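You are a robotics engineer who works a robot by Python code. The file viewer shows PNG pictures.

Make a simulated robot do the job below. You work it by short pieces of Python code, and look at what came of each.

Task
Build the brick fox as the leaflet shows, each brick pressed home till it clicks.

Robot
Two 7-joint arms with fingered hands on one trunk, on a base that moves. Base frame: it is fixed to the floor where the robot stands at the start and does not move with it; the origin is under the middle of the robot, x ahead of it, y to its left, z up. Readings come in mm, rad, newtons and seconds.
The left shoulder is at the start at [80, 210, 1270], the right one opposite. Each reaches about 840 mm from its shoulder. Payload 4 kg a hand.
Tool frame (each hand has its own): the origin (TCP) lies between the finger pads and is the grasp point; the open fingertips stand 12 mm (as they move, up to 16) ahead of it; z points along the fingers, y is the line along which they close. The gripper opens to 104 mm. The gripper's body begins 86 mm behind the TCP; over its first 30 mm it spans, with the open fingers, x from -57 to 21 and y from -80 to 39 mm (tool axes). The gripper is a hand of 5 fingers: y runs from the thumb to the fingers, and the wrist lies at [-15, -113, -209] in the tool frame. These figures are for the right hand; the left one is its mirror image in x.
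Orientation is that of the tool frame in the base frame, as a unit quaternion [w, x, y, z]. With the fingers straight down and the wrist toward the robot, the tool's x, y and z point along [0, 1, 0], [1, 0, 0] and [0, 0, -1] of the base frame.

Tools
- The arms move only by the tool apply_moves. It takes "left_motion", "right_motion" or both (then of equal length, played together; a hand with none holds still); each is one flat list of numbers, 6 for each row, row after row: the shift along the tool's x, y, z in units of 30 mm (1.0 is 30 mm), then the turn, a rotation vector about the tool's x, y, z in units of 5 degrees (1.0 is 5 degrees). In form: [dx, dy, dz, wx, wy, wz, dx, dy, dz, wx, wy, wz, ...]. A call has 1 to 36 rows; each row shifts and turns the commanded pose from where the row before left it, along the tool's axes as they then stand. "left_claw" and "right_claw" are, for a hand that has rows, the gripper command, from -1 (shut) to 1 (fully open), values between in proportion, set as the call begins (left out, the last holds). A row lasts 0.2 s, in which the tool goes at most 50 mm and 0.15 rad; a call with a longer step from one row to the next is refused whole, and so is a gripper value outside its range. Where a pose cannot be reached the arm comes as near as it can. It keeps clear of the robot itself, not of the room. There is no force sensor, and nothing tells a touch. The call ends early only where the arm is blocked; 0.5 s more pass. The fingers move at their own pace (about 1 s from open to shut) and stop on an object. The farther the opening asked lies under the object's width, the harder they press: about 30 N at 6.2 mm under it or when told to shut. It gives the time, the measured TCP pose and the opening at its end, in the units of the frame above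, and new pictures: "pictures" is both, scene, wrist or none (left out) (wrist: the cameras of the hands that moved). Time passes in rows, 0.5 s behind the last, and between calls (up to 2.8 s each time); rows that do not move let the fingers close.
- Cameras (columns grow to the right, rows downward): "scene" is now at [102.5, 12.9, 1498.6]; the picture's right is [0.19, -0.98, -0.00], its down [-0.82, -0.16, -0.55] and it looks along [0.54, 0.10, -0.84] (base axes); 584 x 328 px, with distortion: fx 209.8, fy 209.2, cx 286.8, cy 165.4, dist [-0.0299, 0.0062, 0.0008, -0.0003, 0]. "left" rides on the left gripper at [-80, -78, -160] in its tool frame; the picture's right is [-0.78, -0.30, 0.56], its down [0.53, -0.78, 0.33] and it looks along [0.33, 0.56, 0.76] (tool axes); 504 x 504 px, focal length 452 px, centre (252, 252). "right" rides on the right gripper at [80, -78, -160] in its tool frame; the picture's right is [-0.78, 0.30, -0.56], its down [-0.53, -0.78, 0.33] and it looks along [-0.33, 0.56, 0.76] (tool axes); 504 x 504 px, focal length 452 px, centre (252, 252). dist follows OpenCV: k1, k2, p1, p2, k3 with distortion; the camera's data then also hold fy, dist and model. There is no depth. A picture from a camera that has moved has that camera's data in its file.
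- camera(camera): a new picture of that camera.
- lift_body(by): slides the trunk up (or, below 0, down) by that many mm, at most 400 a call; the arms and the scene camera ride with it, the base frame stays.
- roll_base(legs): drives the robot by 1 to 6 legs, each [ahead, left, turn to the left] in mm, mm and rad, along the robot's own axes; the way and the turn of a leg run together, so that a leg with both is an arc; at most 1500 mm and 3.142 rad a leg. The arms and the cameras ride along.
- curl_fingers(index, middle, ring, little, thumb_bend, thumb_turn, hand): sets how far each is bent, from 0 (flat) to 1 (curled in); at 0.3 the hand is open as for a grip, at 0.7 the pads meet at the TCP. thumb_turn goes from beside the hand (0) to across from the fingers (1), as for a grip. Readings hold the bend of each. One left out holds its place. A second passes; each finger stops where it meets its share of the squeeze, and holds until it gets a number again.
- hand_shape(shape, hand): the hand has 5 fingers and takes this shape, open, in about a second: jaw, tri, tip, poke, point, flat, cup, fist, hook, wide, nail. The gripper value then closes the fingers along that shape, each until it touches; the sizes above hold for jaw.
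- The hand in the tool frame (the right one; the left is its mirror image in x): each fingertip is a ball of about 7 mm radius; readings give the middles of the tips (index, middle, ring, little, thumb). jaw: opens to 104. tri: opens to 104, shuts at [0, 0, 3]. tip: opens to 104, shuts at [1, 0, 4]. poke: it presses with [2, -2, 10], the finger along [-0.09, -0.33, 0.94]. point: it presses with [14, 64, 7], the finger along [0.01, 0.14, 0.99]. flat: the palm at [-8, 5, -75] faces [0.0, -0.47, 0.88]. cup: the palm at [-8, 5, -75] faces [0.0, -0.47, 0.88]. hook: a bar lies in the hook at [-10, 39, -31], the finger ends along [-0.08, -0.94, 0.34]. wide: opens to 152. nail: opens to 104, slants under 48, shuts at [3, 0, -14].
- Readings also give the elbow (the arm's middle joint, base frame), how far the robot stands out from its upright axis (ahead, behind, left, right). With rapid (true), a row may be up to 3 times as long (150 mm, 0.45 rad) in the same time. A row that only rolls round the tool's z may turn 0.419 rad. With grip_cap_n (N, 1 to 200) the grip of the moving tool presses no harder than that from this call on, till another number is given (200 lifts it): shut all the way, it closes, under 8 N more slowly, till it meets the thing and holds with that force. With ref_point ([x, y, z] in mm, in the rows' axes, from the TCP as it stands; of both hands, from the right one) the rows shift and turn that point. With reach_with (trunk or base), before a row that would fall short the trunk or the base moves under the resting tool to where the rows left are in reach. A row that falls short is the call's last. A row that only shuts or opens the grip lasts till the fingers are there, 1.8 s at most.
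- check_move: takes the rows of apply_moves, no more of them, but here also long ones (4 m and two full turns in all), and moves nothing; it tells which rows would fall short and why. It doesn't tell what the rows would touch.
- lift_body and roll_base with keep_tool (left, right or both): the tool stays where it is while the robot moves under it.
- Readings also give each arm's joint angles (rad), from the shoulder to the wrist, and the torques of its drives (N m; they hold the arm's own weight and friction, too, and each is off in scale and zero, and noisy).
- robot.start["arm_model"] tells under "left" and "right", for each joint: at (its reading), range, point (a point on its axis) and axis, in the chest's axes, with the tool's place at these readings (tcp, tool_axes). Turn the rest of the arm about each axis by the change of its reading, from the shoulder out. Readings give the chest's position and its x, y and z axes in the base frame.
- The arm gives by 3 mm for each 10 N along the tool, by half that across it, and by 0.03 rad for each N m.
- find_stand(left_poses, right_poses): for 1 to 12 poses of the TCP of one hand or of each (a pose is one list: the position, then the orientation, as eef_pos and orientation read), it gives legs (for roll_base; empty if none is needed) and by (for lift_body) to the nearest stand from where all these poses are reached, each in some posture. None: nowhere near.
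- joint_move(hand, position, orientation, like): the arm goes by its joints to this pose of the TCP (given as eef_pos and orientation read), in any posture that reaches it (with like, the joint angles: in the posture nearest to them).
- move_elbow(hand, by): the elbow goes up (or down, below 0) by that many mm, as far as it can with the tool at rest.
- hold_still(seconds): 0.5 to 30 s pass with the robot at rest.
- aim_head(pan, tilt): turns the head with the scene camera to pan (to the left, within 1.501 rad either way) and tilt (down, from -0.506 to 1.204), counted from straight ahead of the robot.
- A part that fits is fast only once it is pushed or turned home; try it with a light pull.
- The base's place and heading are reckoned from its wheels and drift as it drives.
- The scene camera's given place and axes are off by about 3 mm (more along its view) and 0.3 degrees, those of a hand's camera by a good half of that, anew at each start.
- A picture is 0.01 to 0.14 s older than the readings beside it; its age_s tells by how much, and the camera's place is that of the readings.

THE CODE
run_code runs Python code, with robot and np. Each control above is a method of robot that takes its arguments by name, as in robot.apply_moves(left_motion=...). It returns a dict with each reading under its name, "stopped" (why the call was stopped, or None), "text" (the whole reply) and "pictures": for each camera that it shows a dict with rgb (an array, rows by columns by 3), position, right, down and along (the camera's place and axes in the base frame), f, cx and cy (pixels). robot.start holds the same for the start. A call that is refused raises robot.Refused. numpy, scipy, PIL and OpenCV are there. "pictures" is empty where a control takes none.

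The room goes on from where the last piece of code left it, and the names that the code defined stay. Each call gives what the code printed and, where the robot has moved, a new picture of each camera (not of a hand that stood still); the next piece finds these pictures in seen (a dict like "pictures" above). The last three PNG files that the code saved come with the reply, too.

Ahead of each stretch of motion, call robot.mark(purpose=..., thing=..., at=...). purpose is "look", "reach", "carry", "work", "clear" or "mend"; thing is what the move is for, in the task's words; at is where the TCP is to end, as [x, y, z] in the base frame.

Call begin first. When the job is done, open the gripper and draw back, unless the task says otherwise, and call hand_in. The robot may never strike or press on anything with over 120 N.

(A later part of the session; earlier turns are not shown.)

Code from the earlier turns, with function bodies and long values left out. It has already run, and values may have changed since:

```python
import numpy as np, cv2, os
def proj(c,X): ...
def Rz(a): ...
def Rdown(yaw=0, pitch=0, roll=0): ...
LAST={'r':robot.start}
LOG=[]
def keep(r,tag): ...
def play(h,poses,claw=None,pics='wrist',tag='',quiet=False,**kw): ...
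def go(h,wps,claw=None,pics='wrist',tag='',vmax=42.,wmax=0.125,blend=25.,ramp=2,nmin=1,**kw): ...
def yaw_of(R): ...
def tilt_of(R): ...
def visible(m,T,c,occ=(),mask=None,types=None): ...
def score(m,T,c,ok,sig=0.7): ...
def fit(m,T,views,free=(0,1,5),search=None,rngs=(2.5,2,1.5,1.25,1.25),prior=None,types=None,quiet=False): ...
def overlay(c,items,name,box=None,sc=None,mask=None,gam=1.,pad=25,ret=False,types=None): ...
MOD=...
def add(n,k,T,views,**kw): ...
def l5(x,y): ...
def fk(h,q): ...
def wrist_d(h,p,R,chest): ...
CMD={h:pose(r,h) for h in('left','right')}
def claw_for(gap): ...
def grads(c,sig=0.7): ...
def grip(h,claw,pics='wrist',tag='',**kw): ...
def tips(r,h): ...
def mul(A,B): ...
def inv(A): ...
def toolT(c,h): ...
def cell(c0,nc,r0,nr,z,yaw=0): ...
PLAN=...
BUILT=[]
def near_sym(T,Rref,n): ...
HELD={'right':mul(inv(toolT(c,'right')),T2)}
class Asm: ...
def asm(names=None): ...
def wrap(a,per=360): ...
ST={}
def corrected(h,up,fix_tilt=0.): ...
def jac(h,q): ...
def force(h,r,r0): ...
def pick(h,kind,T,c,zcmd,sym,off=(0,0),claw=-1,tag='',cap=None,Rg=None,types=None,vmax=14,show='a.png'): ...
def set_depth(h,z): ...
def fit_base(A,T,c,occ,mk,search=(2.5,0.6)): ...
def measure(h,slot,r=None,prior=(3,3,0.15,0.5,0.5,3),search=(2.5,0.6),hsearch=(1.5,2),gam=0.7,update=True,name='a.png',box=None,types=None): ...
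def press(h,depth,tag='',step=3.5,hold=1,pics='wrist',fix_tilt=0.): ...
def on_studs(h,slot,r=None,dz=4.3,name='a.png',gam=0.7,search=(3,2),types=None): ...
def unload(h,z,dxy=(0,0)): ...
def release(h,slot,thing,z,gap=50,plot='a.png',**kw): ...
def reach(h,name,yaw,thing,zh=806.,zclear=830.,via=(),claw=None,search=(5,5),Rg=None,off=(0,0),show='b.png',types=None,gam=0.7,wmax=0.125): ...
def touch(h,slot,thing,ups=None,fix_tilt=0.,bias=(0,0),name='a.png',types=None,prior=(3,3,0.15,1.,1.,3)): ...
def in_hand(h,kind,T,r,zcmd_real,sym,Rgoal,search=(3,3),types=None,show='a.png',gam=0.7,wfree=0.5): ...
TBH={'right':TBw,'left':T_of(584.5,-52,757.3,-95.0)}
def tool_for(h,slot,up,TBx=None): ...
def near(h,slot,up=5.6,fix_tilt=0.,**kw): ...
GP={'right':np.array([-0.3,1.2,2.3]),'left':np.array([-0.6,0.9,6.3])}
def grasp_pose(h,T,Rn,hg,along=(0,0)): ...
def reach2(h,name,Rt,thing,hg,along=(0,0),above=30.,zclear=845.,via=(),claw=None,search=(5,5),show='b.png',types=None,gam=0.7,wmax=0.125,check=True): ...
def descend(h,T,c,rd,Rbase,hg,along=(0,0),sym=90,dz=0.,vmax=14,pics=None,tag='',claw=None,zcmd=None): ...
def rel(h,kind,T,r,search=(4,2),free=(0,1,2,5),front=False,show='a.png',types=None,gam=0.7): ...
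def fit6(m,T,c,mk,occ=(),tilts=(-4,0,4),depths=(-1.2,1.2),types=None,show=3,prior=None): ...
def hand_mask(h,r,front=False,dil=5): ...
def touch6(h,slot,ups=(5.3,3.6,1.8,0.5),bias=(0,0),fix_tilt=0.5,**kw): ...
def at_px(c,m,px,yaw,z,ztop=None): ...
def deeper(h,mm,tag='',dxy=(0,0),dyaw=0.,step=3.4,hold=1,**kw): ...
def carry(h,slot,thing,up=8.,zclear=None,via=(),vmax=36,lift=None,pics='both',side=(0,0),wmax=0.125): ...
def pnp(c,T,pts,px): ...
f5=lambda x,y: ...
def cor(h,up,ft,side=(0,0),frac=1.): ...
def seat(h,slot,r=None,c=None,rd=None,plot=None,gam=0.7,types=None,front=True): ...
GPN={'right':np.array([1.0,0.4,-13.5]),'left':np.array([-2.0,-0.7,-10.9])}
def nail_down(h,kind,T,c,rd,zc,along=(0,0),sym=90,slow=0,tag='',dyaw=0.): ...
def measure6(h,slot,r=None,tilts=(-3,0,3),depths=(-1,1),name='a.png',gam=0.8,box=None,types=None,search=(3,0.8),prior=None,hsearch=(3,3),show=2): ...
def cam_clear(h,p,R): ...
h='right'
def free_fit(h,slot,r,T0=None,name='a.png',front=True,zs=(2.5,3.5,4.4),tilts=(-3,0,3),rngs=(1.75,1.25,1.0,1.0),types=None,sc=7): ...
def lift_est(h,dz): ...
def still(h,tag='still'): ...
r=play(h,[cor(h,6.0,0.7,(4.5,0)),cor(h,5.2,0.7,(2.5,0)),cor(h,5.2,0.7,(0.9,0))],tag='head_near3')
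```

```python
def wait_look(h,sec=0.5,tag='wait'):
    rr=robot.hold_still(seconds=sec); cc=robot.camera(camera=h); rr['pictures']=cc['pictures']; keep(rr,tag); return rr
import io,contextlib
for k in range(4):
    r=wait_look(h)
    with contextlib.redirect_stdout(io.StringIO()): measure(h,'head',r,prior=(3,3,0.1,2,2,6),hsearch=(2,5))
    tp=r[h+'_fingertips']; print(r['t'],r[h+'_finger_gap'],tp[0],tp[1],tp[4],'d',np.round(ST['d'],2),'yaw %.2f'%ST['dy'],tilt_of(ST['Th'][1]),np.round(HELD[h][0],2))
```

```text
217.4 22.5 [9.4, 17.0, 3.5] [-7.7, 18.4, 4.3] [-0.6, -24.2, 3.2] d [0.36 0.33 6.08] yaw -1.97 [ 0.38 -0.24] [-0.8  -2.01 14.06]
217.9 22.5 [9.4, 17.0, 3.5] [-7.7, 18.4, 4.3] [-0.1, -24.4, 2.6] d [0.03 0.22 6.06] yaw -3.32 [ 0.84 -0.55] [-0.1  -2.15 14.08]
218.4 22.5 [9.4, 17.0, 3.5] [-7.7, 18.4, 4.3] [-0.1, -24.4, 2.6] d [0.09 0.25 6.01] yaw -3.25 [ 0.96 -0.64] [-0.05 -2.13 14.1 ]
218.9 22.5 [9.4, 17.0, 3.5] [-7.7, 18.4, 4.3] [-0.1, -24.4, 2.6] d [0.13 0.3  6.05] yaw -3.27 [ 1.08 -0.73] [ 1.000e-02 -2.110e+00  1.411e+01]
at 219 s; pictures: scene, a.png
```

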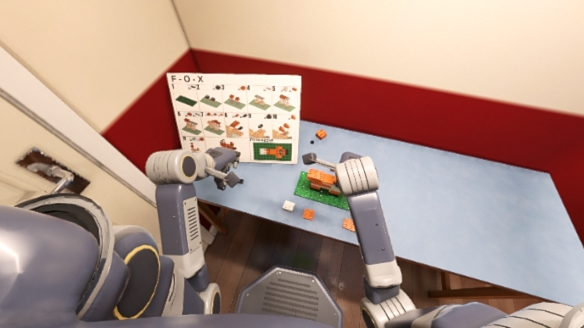

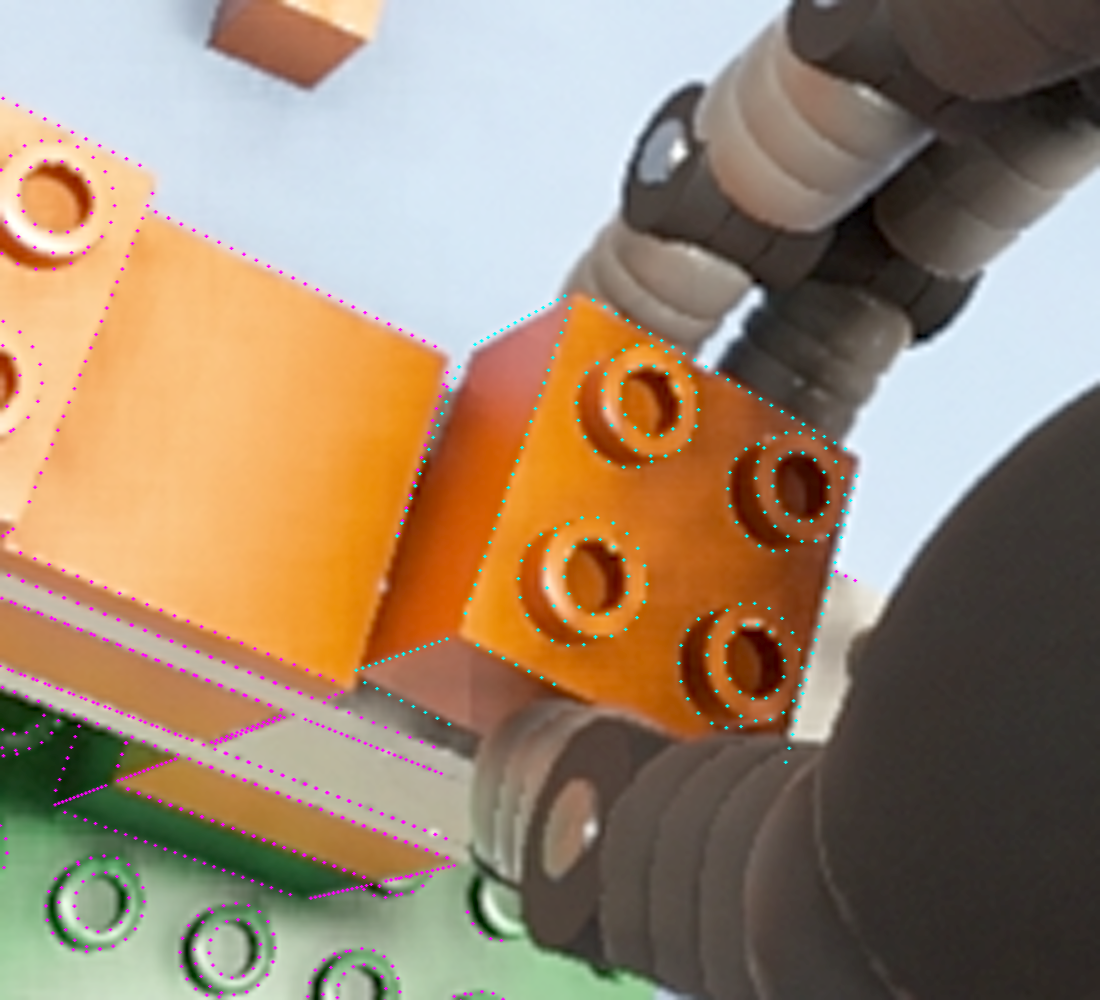

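```python
def edge_mask(c,Tb,segs,mf,w=7):
    mk=mf.copy()
    for a,b in segs:
        uv=proj(c,np.array([a,b],float)@Tb[1].T+Tb[0]); cv2.line(mk,tuple(int(round(x)) for x in uv[0]),tuple(int(round(x)) for x in uv[1]),1,w)
    return mk
def meas_m(h,slot,r,segs=(),w=7,name='a.png',tilts=(-1.5,1.5),depths=(-1,1),hsearch=(2,4),update=True,front=True,sc=7,zprior=None,bsearch=(2.5,0.8),show=2,types=None):
    c=r['pictures'][h]; m=MOD[PLAN[slot][0]]; Tt=toolT(c,h); Th0=mul(Tt,HELD[h]); mf=hand_mask(h,r,front); mk=hand_mask(h,r)
    A=asm([n for n in BUILT if n!=slot]); Tb4,s=fit_base(A,ST['TB'+h],c,[(m,Th0)],mk,bsearch)
    Tb=fit(A,Tb4,[(c,[(m,Th0)],mk)],free=range(6),prior=(9,9,9,.25,.25,3),quiet=True,rngs=(1.5,1.25))
    G=mul(Tb,PLAN[slot][1]); mf=edge_mask(c,Tb,segs,mf,w)
    hi=[n for n in BUILT if n!=slot and PLAN[n][1][0][2]+MOD[PLAN[n][0]].h>PLAN[slot][1][0][2]+1]
    occ=[(MOD[PLAN[n][0]],mul(Tb,PLAN[n][1])) for n in hi]
    Th1=fit(m,Th0,[(c,occ,mf)],search=hsearch,quiet=True,rngs=(2,),types=types) if hsearch else Th0
    if zprior: Th=fit6(m,Th1,c,mf,occ=occ,tilts=tilts,depths=(0,),show=0,prior=(4,4,zprior,6,6,8),types=types)
    else: Th=fit6(m,Th1,c,mf,occ=occ,tilts=tilts,depths=depths,show=0,types=types)
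    d=Th[0]-G[0]; dy=wrap(yaw_of(Th[1])-yaw_of(G[1]))
    if update: HELD[h]=mul(inv(Tt),Th)
    ST['TB'+h]=Tb4; ST.update(d=d,dy=dy,Th=Th,G=G,Tb=Tb,Tt=Tt)
    print('base',np.round(Tb[0],2),'%.2f s %.2f'%(yaw_of(Tb[1]),s),'| in hand',np.round(mul(inv(Tt),Th)[0],2),'| off (fox axes: to head, away, up)',np.round(Tb[1].T@d,2),'yaw %.2f'%dy,'tilt',tilt_of(Th[1]),'s %.2f'%score(m,Th,c,visible(m,Th,c,occ,mf,types)))
    uv=proj(c,Th[0]+[0,0,m.h/2]); ww=int(560/sc)
    if name: overlay(c,[(A,Tb),(m,Th)],name,box=(int(max(0,uv[0]-ww)),int(max(0,uv[1]-ww)),int(min(504,uv[0]+ww)),int(min(504,uv[1]+ww))),sc=sc,gam=0.8,mask=mf)
TILE_EDGE=[((16,-17,83.2),(16,17,83.2))]
meas_m(h,'head',r,TILE_EDGE,w=8)
```

```text
base [582.42 -48.25 760.53] -97.18 s 4.58 | in hand [-1.12 -1.   15.84] | off (fox axes: to head, away, up) [0.91 1.16 4.28] yaw -3.14 tilt [ 0.22 -1.2 ] s 4.77
at 219 s; pictures: a.png
```

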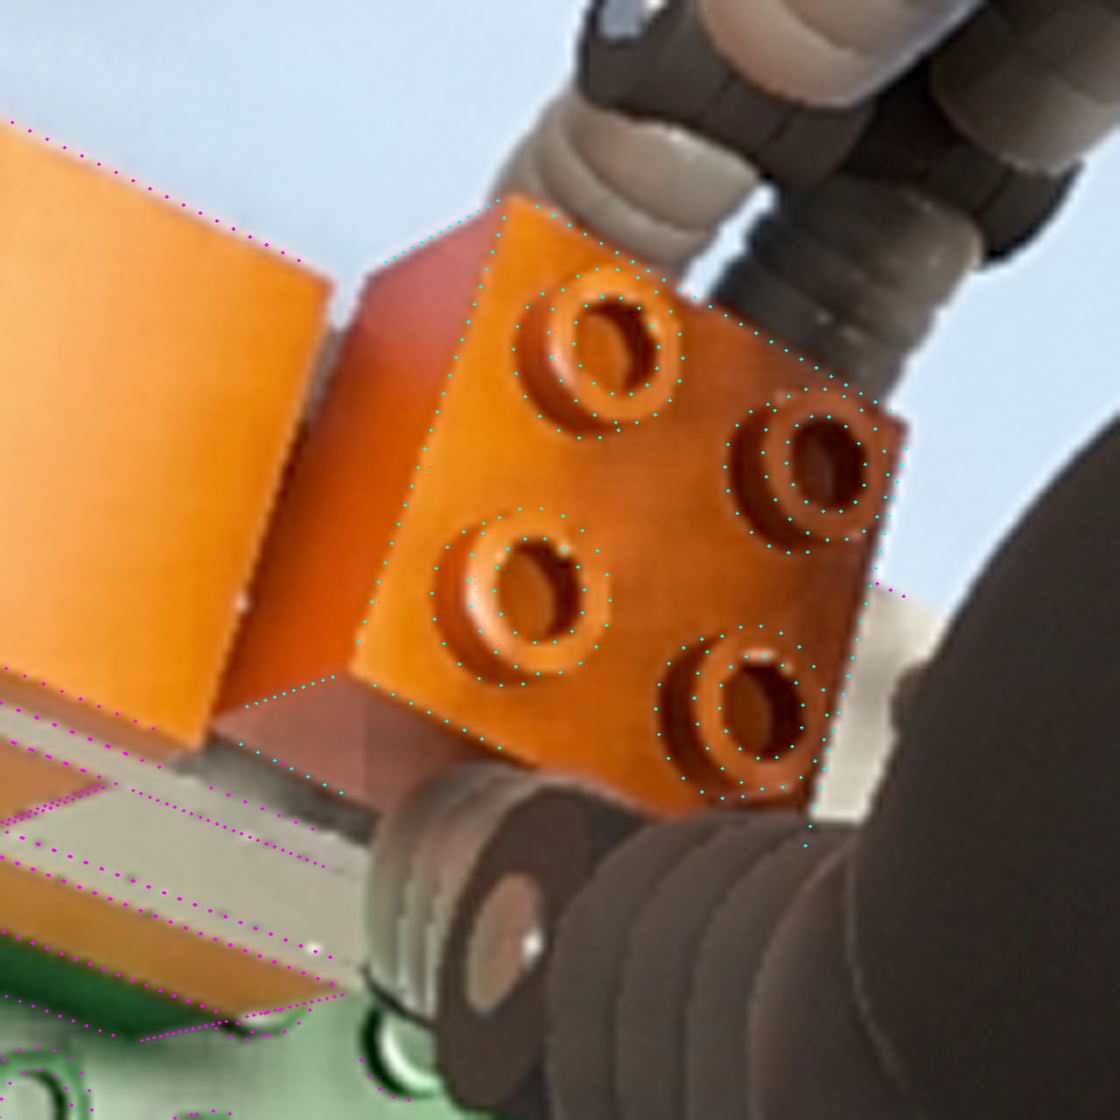

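```python
lift_est(h,0.4)
robot.mark(purpose='work',thing='orange 2x2 brick (head)',at=corrected(h,0)[0].tolist())
ST['r0']=LAST['r']
r=play(h,[cor(h,u,0.5,(0.2,0)) for u in(4.7,4.5,3.4,2.4,1.6)],tag='head_touch4'); print('F',force(h,r,ST['r0'])); tips(r,h)
meas_m(h,'head',r,TILE_EDGE,w=8)
```

```text
d [ 0.9  -0.83  4.68]
right t 220.2 pos [576.9 -79.6 855.2] meas-cmd [-1.3  1.6  2.8] rot deg [-0.25 -0.23 -0.25] gap 23.0 stopped None
F [-0.5 -2.3 -4.3]
tips [[9.4, 17.0, 3.5], [-9.8, 18.1, 4.4], [-24.7, -5.0, -64.7], [-36.7, -4.9, -70.8], [0.3, -24.6, 3.0]] bend [0.62, 0.62, 1.0, 1.0, 0.58, 1.0]
base [582.4  -45.94 760.29] -97.09 s 4.74 | in hand [-0.64 -0.74 15.33] | off (fox axes: to head, away, up) [ 1.25 -0.04  3.2 ] yaw -2.70 tilt [ 0.07 -0.54] s 4.92
at 220 s; pictures: scene, a.png
```

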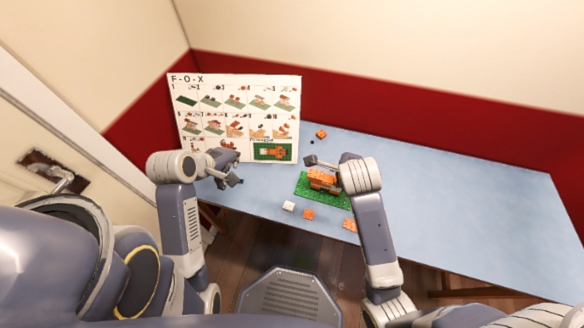

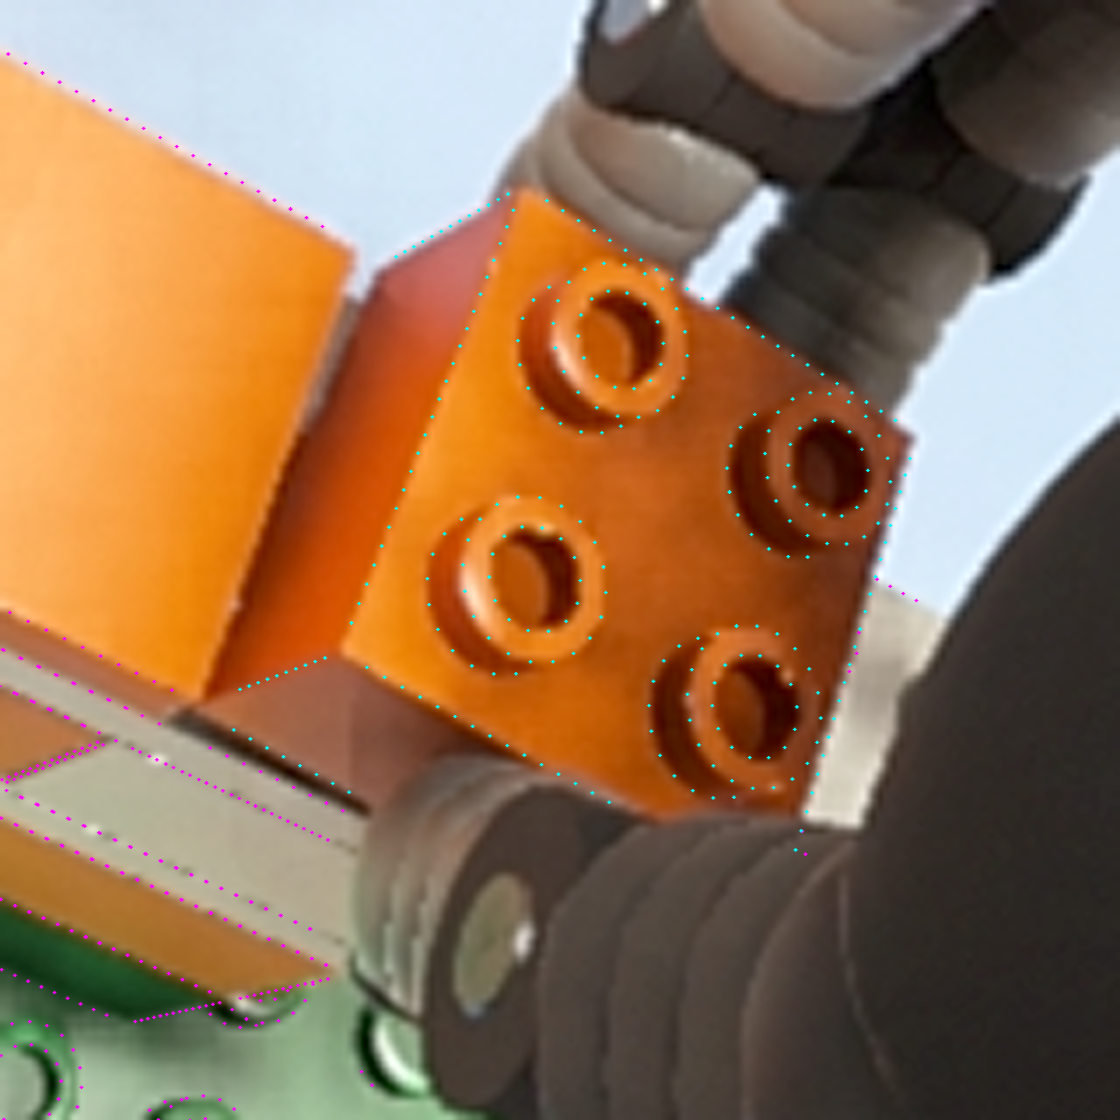

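```python
p,R=CMD[h]; hy=np.degrees(np.arctan2(ST['Tt'][1][1,1],ST['Tt'][1][0,1])); print('hand yaw',hy,'fox',yaw_of(ST['Tb'][1])+90)
dy=(yaw_of(ST['Tb'][1])+90-1.0)-hy; R2=Rz(dy)@R
robot.mark(purpose='mend',thing='orange 2x2 brick (head)',at=(p+[0,0,3]).tolist())
r=play(h,[(p+[0,0,1.5],R),(p+[0,0,2.6],R2),(p+[0,0,2.6],R2),(p+[0,0,2.6],R2),(p+[0,0,2.6],R2)],claw=claw_for(25),tag='head_spring',grip_cap_n=200); print('F',force(h,r,ST['r0'])); tips(r,h)
meas_m(h,'head',r,TILE_EDGE,w=8,hsearch=(3,6))
```

```text
hand yaw -10.083399776397286 fox -7.093622628485363
right t 221.7 pos [577.5 -78.8 857. ] meas-cmd [-0.7  2.4  2. ] rot deg [-0.17 -0.18 -0.12] gap 25.8 stopped None
F [ 0.  -0.2 -0.1]
tips [[9.7, 19.4, 4.4], [-9.3, 18.5, 4.2], [-24.7, -5.0, -64.7], [-36.7, -4.9, -70.8], [-0.6, -25.5, 4.0]] bend [0.6, 0.61, 1.0, 1.0, 0.58, 1.0]
base [583.96 -47.47 761.49] -97.29 s 4.69 | in hand [-0.21 -1.6  15.38] | off (fox axes: to head, away, up) [ 1.18 -1.22  4.23] yaw -0.56 tilt [0.7  0.09] s 4.81
at 222 s; pictures: scene, a.png
```

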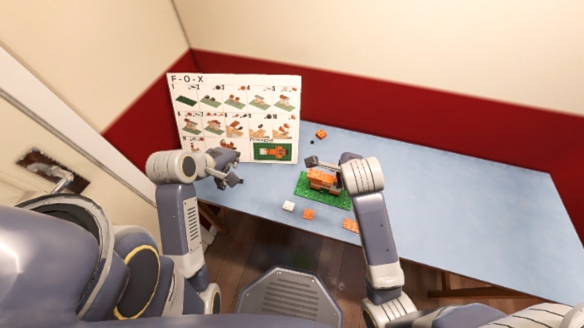

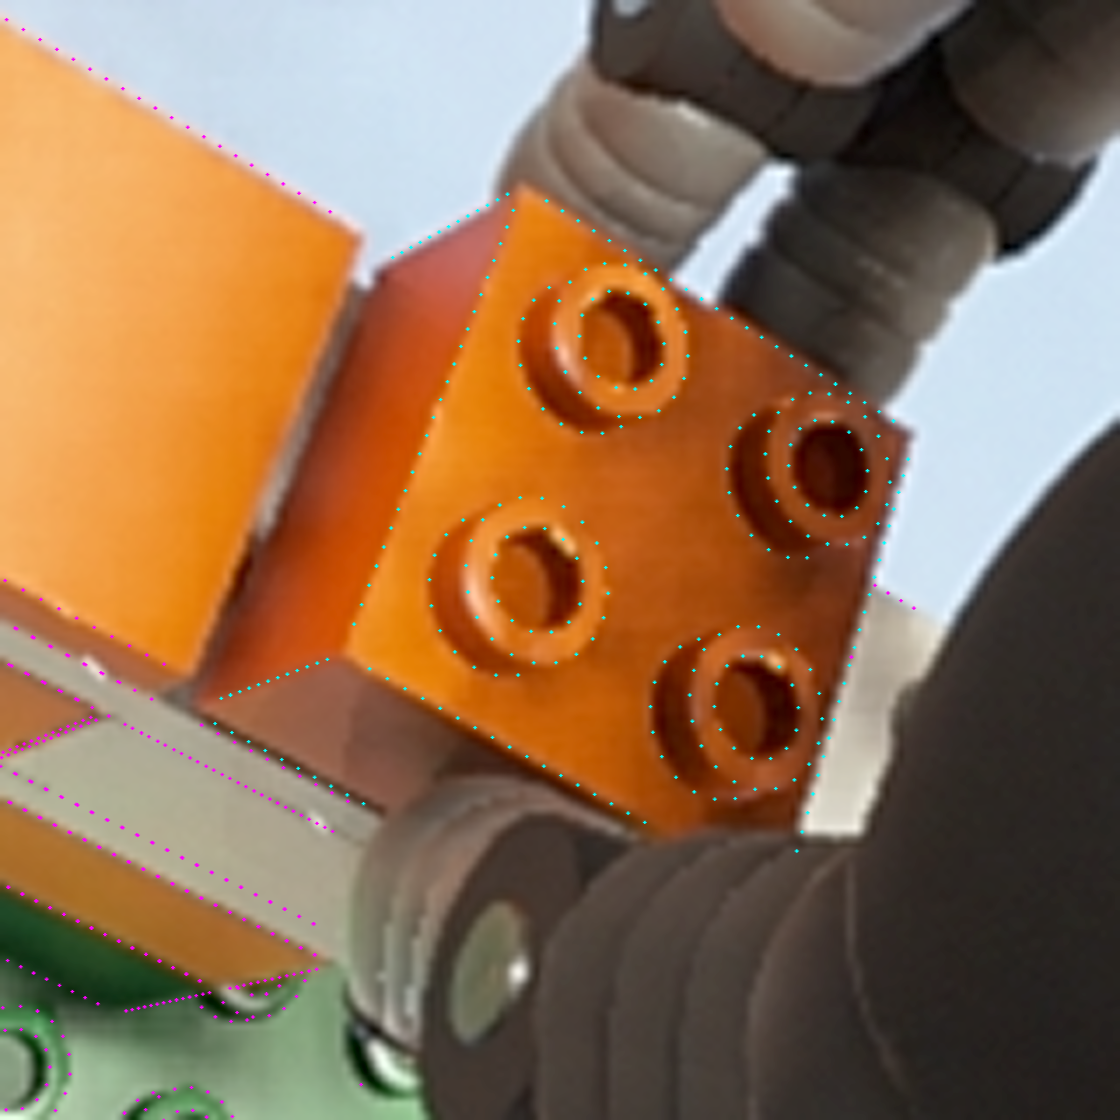

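```python
lift_est(h,0.5)
robot.mark(purpose='work',thing='orange 2x2 brick (head)',at=corrected(h,0)[0].tolist())
r=play(h,[cor(h,u,0.,(0.15,0)) for u in(4.9,4.7,3.5,2.4,1.2)],tag='head_touch5'); print('F',force(h,r,ST['r0'])); tips(r,h)
meas_m(h,'head',r,TILE_EDGE,w=8); seat(h,'head',r)
```

```text
d [-1.55 -0.76  4.72]
right t 223.2 pos [578.5 -80.3 853.5] meas-cmd [-1.2  0.3  2. ] rot deg [-0.08 -0.11 -0.36] gap 26.7 stopped None
F [-0.5 -0.2 -4.6]
tips [[9.6, 18.3, 3.6], [-9.0, 18.9, 2.7], [-24.3, -4.8, -64.3], [-36.8, -6.1, -68.9], [0.0, -25.3, 3.3]] bend [0.61, 0.62, 1.0, 1.0, 0.58, 1.0]
base [582.37 -47.95 760.67] -97.17 s 4.75 | in hand [-0.99 -1.01 14.8 ] | off (fox axes: to head, away, up) [0.49 0.45 2.44] yaw 0.28 tilt [-0.14 -0.27] s 4.84
seat head dz scan 3.25 fit 3.26 score 4.74 | with tilt 3.12 [ 0.38 -0.05] | base [582.37 -47.95 760.68] -97.17 [-0.08 -0.01] s 4.75
at 223 s; pictures: scene, a.png
```

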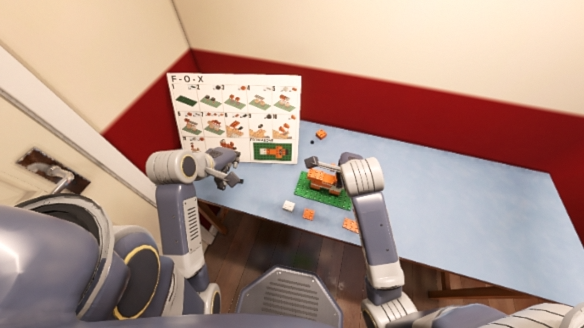

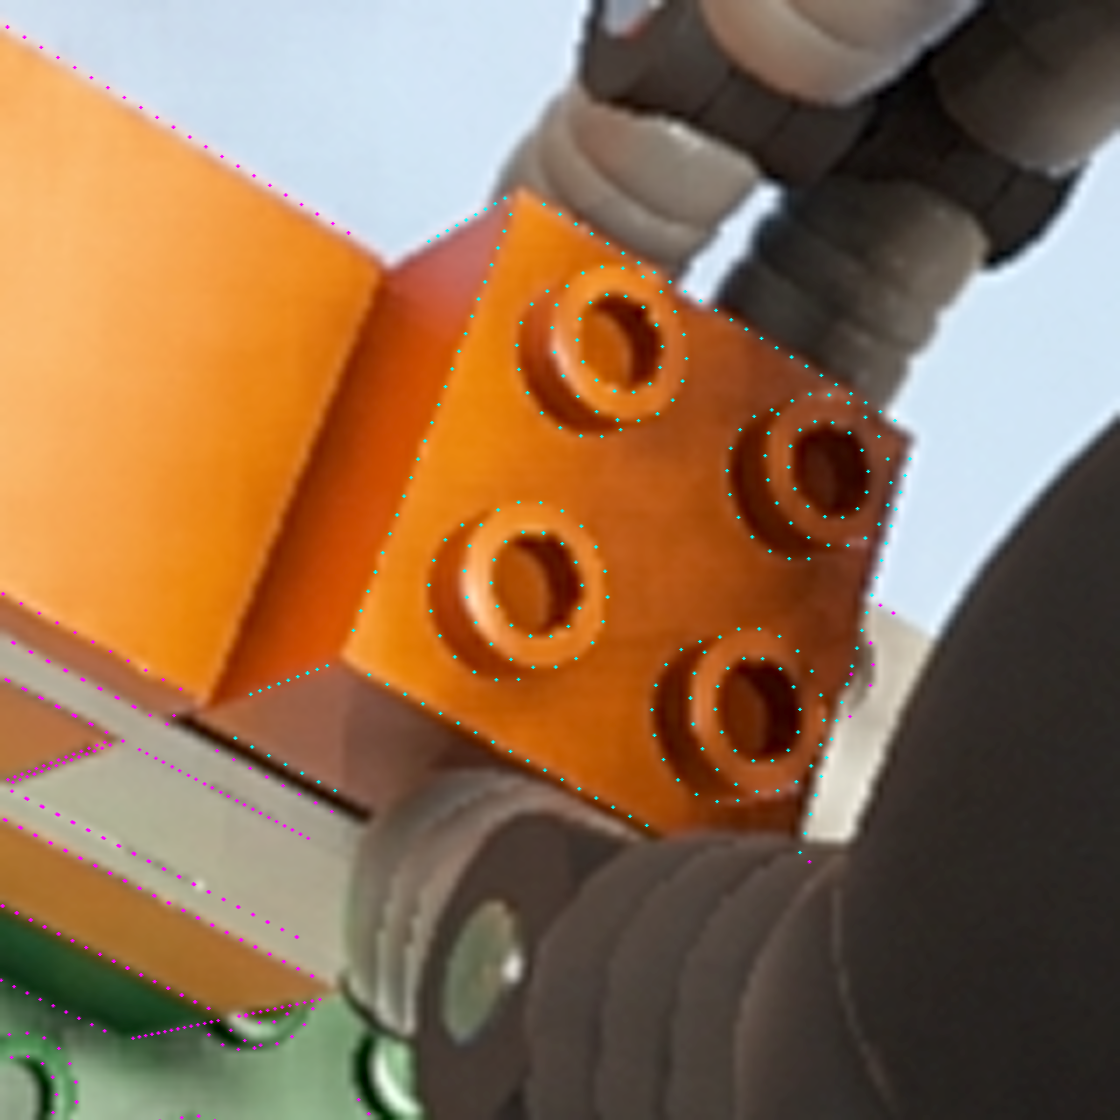

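```python
p,R=CMD[h]
zs=[0,1,4.2,7.5,10.8,14,17,17]
r=play(h,[(p+[-0.5*min(1,z/8),0,-z],R) for z in zs],claw=claw_for(19),tag='head_press'); tips(r,h); print('F',force(h,r,ST['r0']))
seat(h,'head',r,plot='a.png')
```

```text
right t 225.5 pos [579.4 -79.9 847.6] meas-cmd [ 0.2  0.7 13.1] rot deg [ 0.28 -0.7  -0.52] gap 23.4 stopped None
tips [[7.8, 16.2, 4.2], [-9.3, 17.0, 2.0], [-24.8, -4.8, -66.3], [-37.3, -5.5, -70.5], [0.6, -24.1, 3.2]] bend [0.63, 0.64, 1.0, 1.0, 0.56, 1.0]
F [  2.6   1.6 -23.7]
seat head dz scan 0.00 fit 0.10 score 4.46 | with tilt -0.15 [0.43 0.14] | base [583.51 -48.3  760.12] -97.19 [ 0.   -0.01] s 4.86
at 225 s; pictures: scene, right, a.png
```

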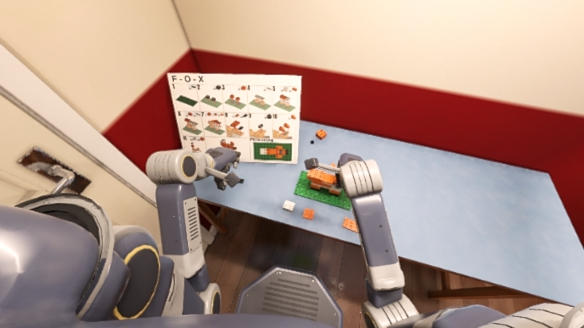

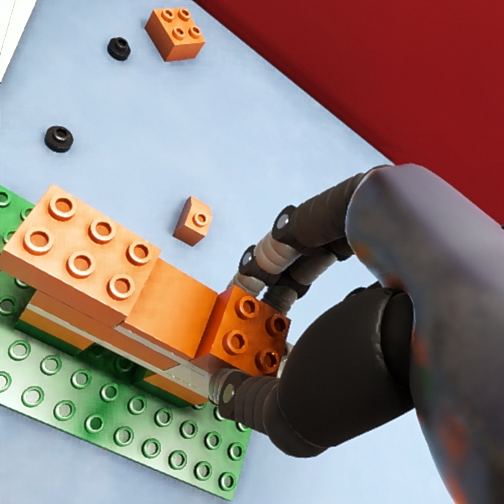

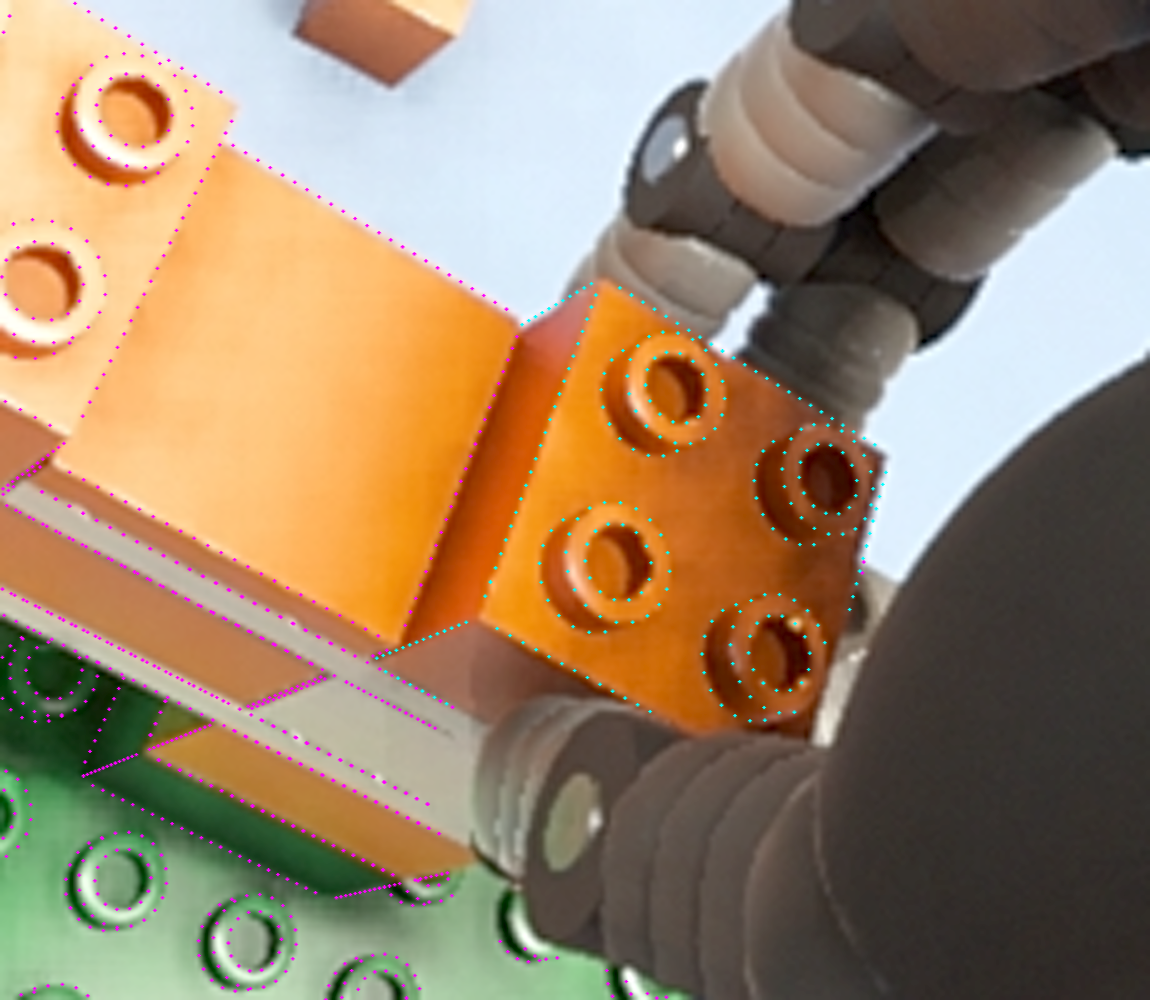

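```python
r=release(h,'head','orange 2x2 brick (head)',849.5,gap=48,plot=None)
p,R=CMD[h]
r=go(h,[(p+[0,0,30],R),(p+[-8,6,44],R)],tag='head_up',blend=10)
seat(h,'head',r,plot='a.png')
TBH['right']=(np.array([582.8,-47.9,760.4]),Rz(-97.2)); TBH['left']=(np.array([579.0,-48.0,758.4]),Rz(-97.5)); ST['TBleft']=TBH['left']
```

```text
right t 228.1 pos [577.1 -80.8 850.7] meas-cmd [-2.1 -0.2  1.2] rot deg [-0.25 -0.1  -0.36] gap 48.3 stopped None
seat head dz scan 0.00 fit 0.10 score 4.68 | with tilt -0.14 [0.53 0.11] | base [581.8  -49.01 760.89] -97.26 [-0.03 -0.09] s 4.66
right t 229.1 pos [571.4 -72.9 895.6] meas-cmd [0.2 1.7 2.1] rot deg [-0.25 -0.1  -0.36] gap 48.5 stopped None
seat head dz scan 0.00 fit -0.06 score 4.79 | with tilt -0.27 [0.39 0.1 ] | base [581.1  -49.42 760.31] -97.26 [-0.11 -0.  ] s 4.57
at 229 s; pictures: scene, right, a.png
```

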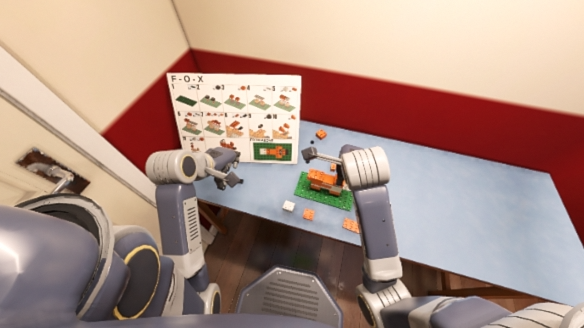

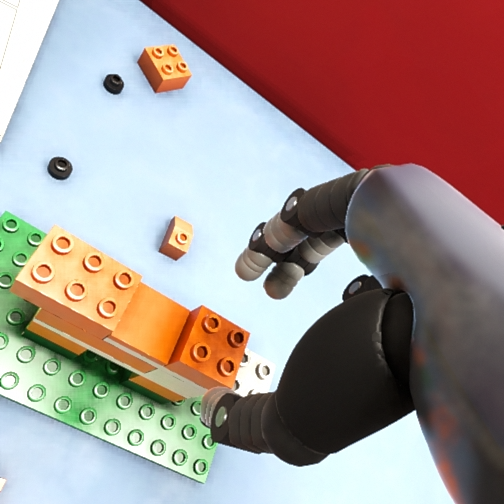

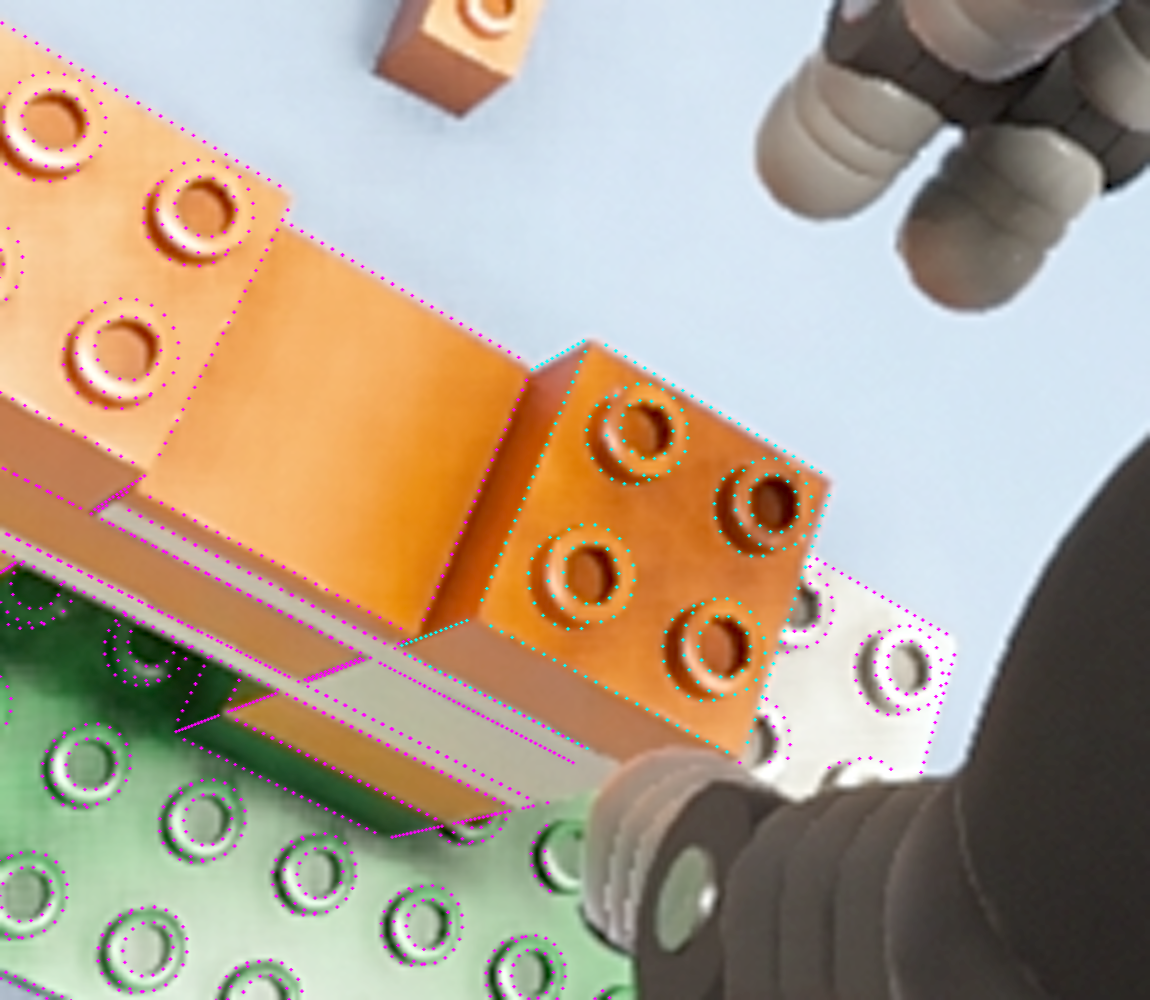

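```python
GP['right']=GPN['right']; TBH['right']=(np.array([582.2,-48.5,760.4]),Rz(-97.2))
robot.mark(purpose='reach',thing='orange 2x2 plate (snout)',at=[486,-7,753])
r=robot.hand_shape(shape='nail',hand='right'); keep(r,'r_nail')
Rt=Rdown(-5)
r,c,T=reach2(h,'p22',Rt,'orange 2x2 plate (snout)',6,above=24,zclear=860,via=[((495,-14,880),Rt),((485,-8,830),Rt)],claw=claw_for(42),gam=1.0)
rd=r; tips(r,h)
```

```text
right t 231.8 pos [483.7  -6.9 777.7] meas-cmd [-1.7  1.2  1. ] rot deg [ 0.08 -0.08 -0.11] gap 41.7 stopped None
fit [487.02  -6.55 760.2 ] yaw -4.71 tilt [-0.  0.] n 307 med 0.14
tips [[1.1, 28.1, -13.9], [-8.6, -3.2, -48.3], [-25.1, -6.8, -55.8], [-37.4, -8.4, -62.2], [0.7, -28.8, -14.8]] bend [0.63, 0.93, 0.95, 0.96, 0.42, 1.0]
at 232 s; pictures: scene, right, b.png
```

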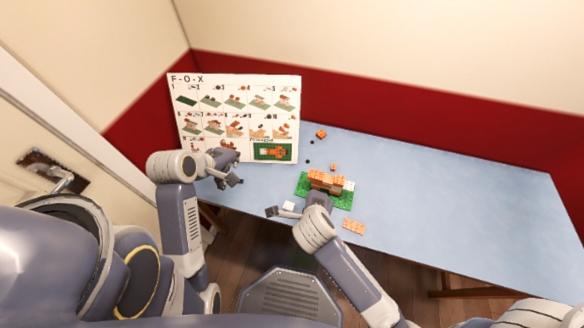

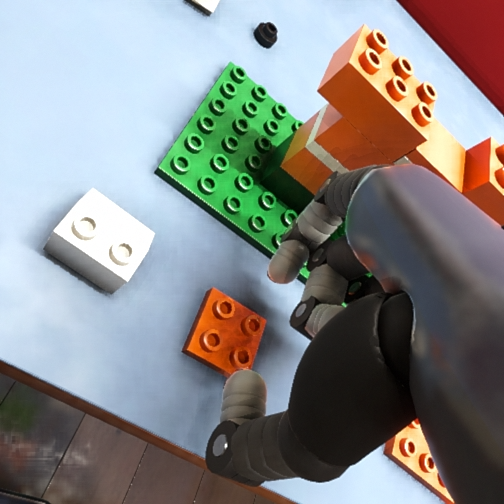

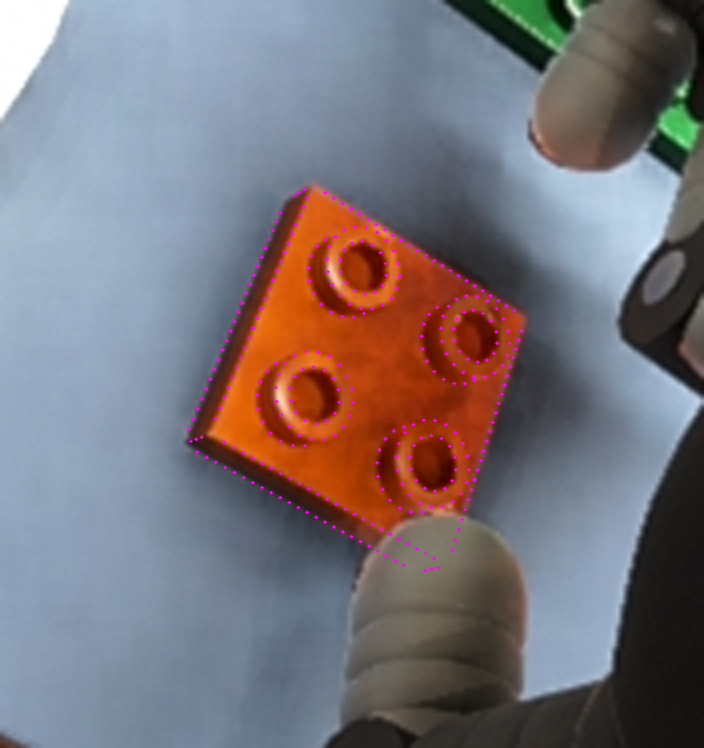

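```python
GP['right']=np.array([1.2,0.9,-13.5]); GPN['right']=GP['right']
def nail_grip(h,kind,T,tag,n=5,name='b.png',search=(3,4),gam=0.9,cap=5):
    r=play(h,[CMD[h]]*n,claw=-1,tag=tag+'_grip',grip_cap_n=cap); tips(r,h)
    c2=r['pictures'][h]; mf=hand_mask(h,r,True); m=MOD[kind]
    T3=fit(m,T,[(c2,(),mf)],search=search)
    T4=fit6(m,T3,c2,mf,tilts=(-3,0,3),depths=(0,),show=1,prior=(3,3,0.4,6,6,6))
    HELD[h]=mul(inv(toolT(c2,h)),T4); print('in tool',np.round(HELD[h][0],2))
    overlay(c2,[(m,T4)],name,pad=40,gam=gam); return r,T4
r=nail_down(h,'p22',T,c,rd,752.3,tag='p22')
if r[h+'_eef_pos'][2]<756: r,T4=nail_grip(h,'p22',T,'p22')
```

```text
to [486.8  -8.6] 752.3 turn 0.40
right t 232.9 pos [486.4  -9.3 753.4] meas-cmd [-0.4 -0.7  1.1] rot deg [ 0.16 -0.17 -0.02] gap 41.8 stopped None
tips [[1.1, 28.1, -13.9], [-8.6, -3.2, -48.3], [-25.1, -6.8, -55.8], [-37.4, -8.4, -62.2], [0.7, -28.8, -14.8]] bend [0.63, 0.93, 0.95, 0.96, 0.42, 1.0]
F [ 0.3  0.  -0.3]
right t 235.0 pos [485.6  -8.8 754.7] meas-cmd [-1.2 -0.2  2.4] rot deg [ 0.16 -0.17 -0.02] gap 26.1 stopped None
tips [[3.3, 20.2, -13.0], [-9.3, -2.6, -56.9], [-25.7, -6.9, -63.1], [-36.0, -6.9, -69.8], [2.0, -22.3, -15.1]] bend [0.71, 0.99, 1.0, 1.0, 0.5, 1.0]
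fit [488.7   -5.59 760.2 ] yaw -4.52 tilt [-0.  0.] n 268 med 0.17
  s 4.40 [488.72  -5.67 760.1 ] yaw -4.61 tilt [-0.27  0.23]
in tool [ 2.31  0.71 -5.51]
at 235 s; pictures: scene, right, b.png
```

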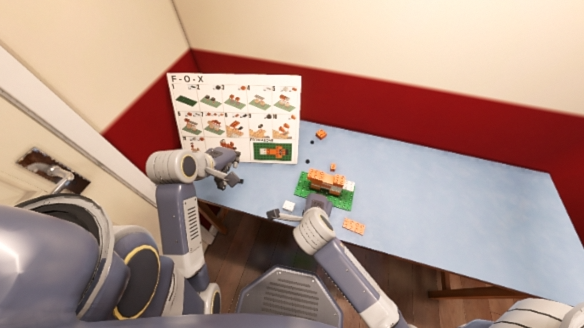

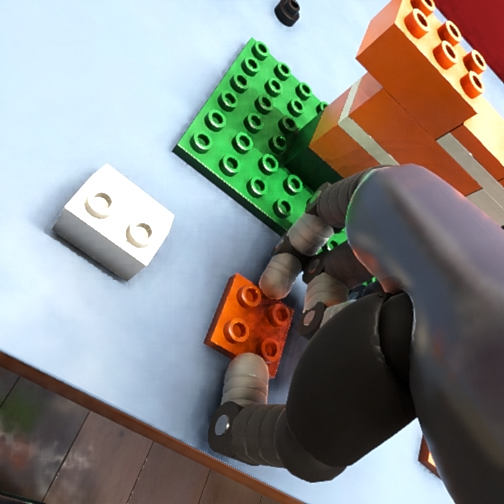

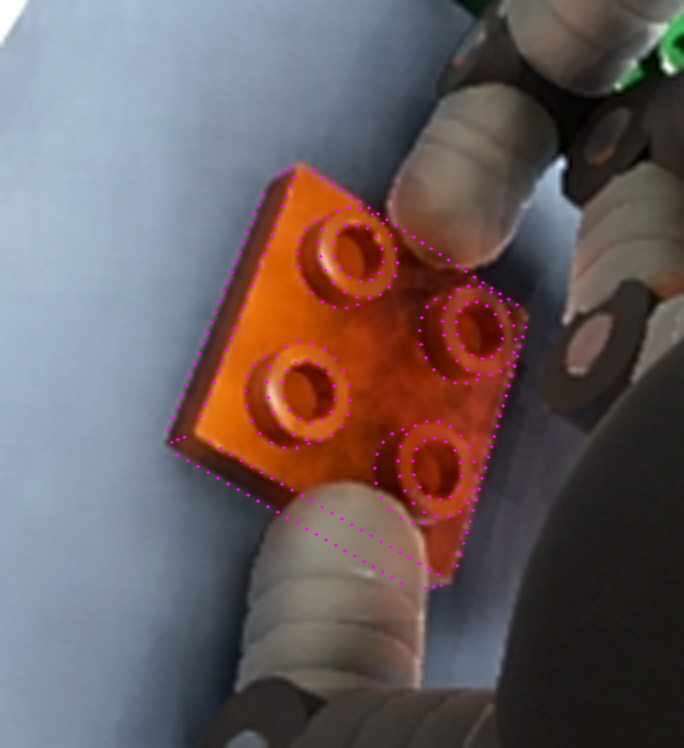

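```python
Rg=mul(TBH[h],PLAN['snout'][1])[1]
Tt=toolT(r['pictures'][h],h); T4=near_sym(T4,Rg,4); HELD[h]=mul(inv(Tt),T4)
def nail_lift(h,tag,thing,at,zs=(4,12,20,28)):
    p,R=CMD[h]; robot.mark(purpose='carry',thing=thing,at=list(at))
    r=play(h,[(p+[0,0,z],R) for z in zs],tag=tag+'_lift'); tips(r,h); return r
r=nail_lift(h,'p22','orange 2x2 plate (snout)',tool_for(h,'snout',0)[0].tolist())
c2=r['pictures'][h]; mf=hand_mask(h,r,True); Tt=toolT(c2,h)
T3=fit(MOD['p22'],mul(Tt,HELD[h]),[(c2,(),mf)],search=(3,4))
T4=fit6(MOD['p22'],T3,c2,mf,tilts=(-5,0,5),depths=(-1,1),show=1); HELD[h]=mul(inv(Tt),T4); print(np.round(HELD[h][0],2))
if r[h+'_finger_gap']>23 and abs(HELD[h][0][2]+5)<3:
    r=carry(h,'snout','orange 2x2 plate (snout)',up=9,zclear=864,lift=835,via=[((505,-95,864),CMD[h][1])],side=(7,0))
    HEAD_EDGE=[((48,-17,96),(48,17,96))]
    meas_m(h,'snout',r,HEAD_EDGE,w=6,tilts=(-4,0,4))
```

```text
right t 236.3 pos [485.8  -7.  781.2] meas-cmd [-1.   1.6  0.9] rot deg [ 0.16 -0.17 -0.02] gap 25.8 stopped None
tips [[3.3, 20.2, -13.0], [-9.3, -2.9, -57.2], [-25.7, -6.9, -63.1], [-37.3, -5.7, -69.2], [2.0, -22.3, -15.1]] bend [0.71, 0.99, 1.0, 1.0, 0.5, 1.0]
fit [488.05  -4.16 786.81] yaw -93.69 tilt [-0.29  0.16] n 275 med 0.28
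  s 4.31 [489.02  -5.63 784.53] yaw -94.78 tilt [-6.54  0.94]
[ 1.44  1.43 -3.23]
right t 238.5 pos [ 570.8 -118.4  843.3] meas-cmd [-2.2  2.2  0.5] rot deg [-0.01  0.19  0.07] gap 25.7 stopped None
tips [[3.3, 20.2, -13.0], [-9.3, -2.9, -57.2], [-25.7, -6.9, -63.1], [-37.3, -5.7, -69.2], [2.0, -22.3, -15.1]] bend [0.71, 0.99, 1.0, 1.0, 0.5, 1.0]
base [582.   -48.85 760.73] -97.23 s 4.61 | in hand [ 0.91  1.64 -2.37] | off (fox axes: to head, away, up) [6.51 1.6  8.82] yaw 0.04 tilt [-4.95  0.9 ] s 5.11
at 238 s; pictures: scene, right, a.png
```

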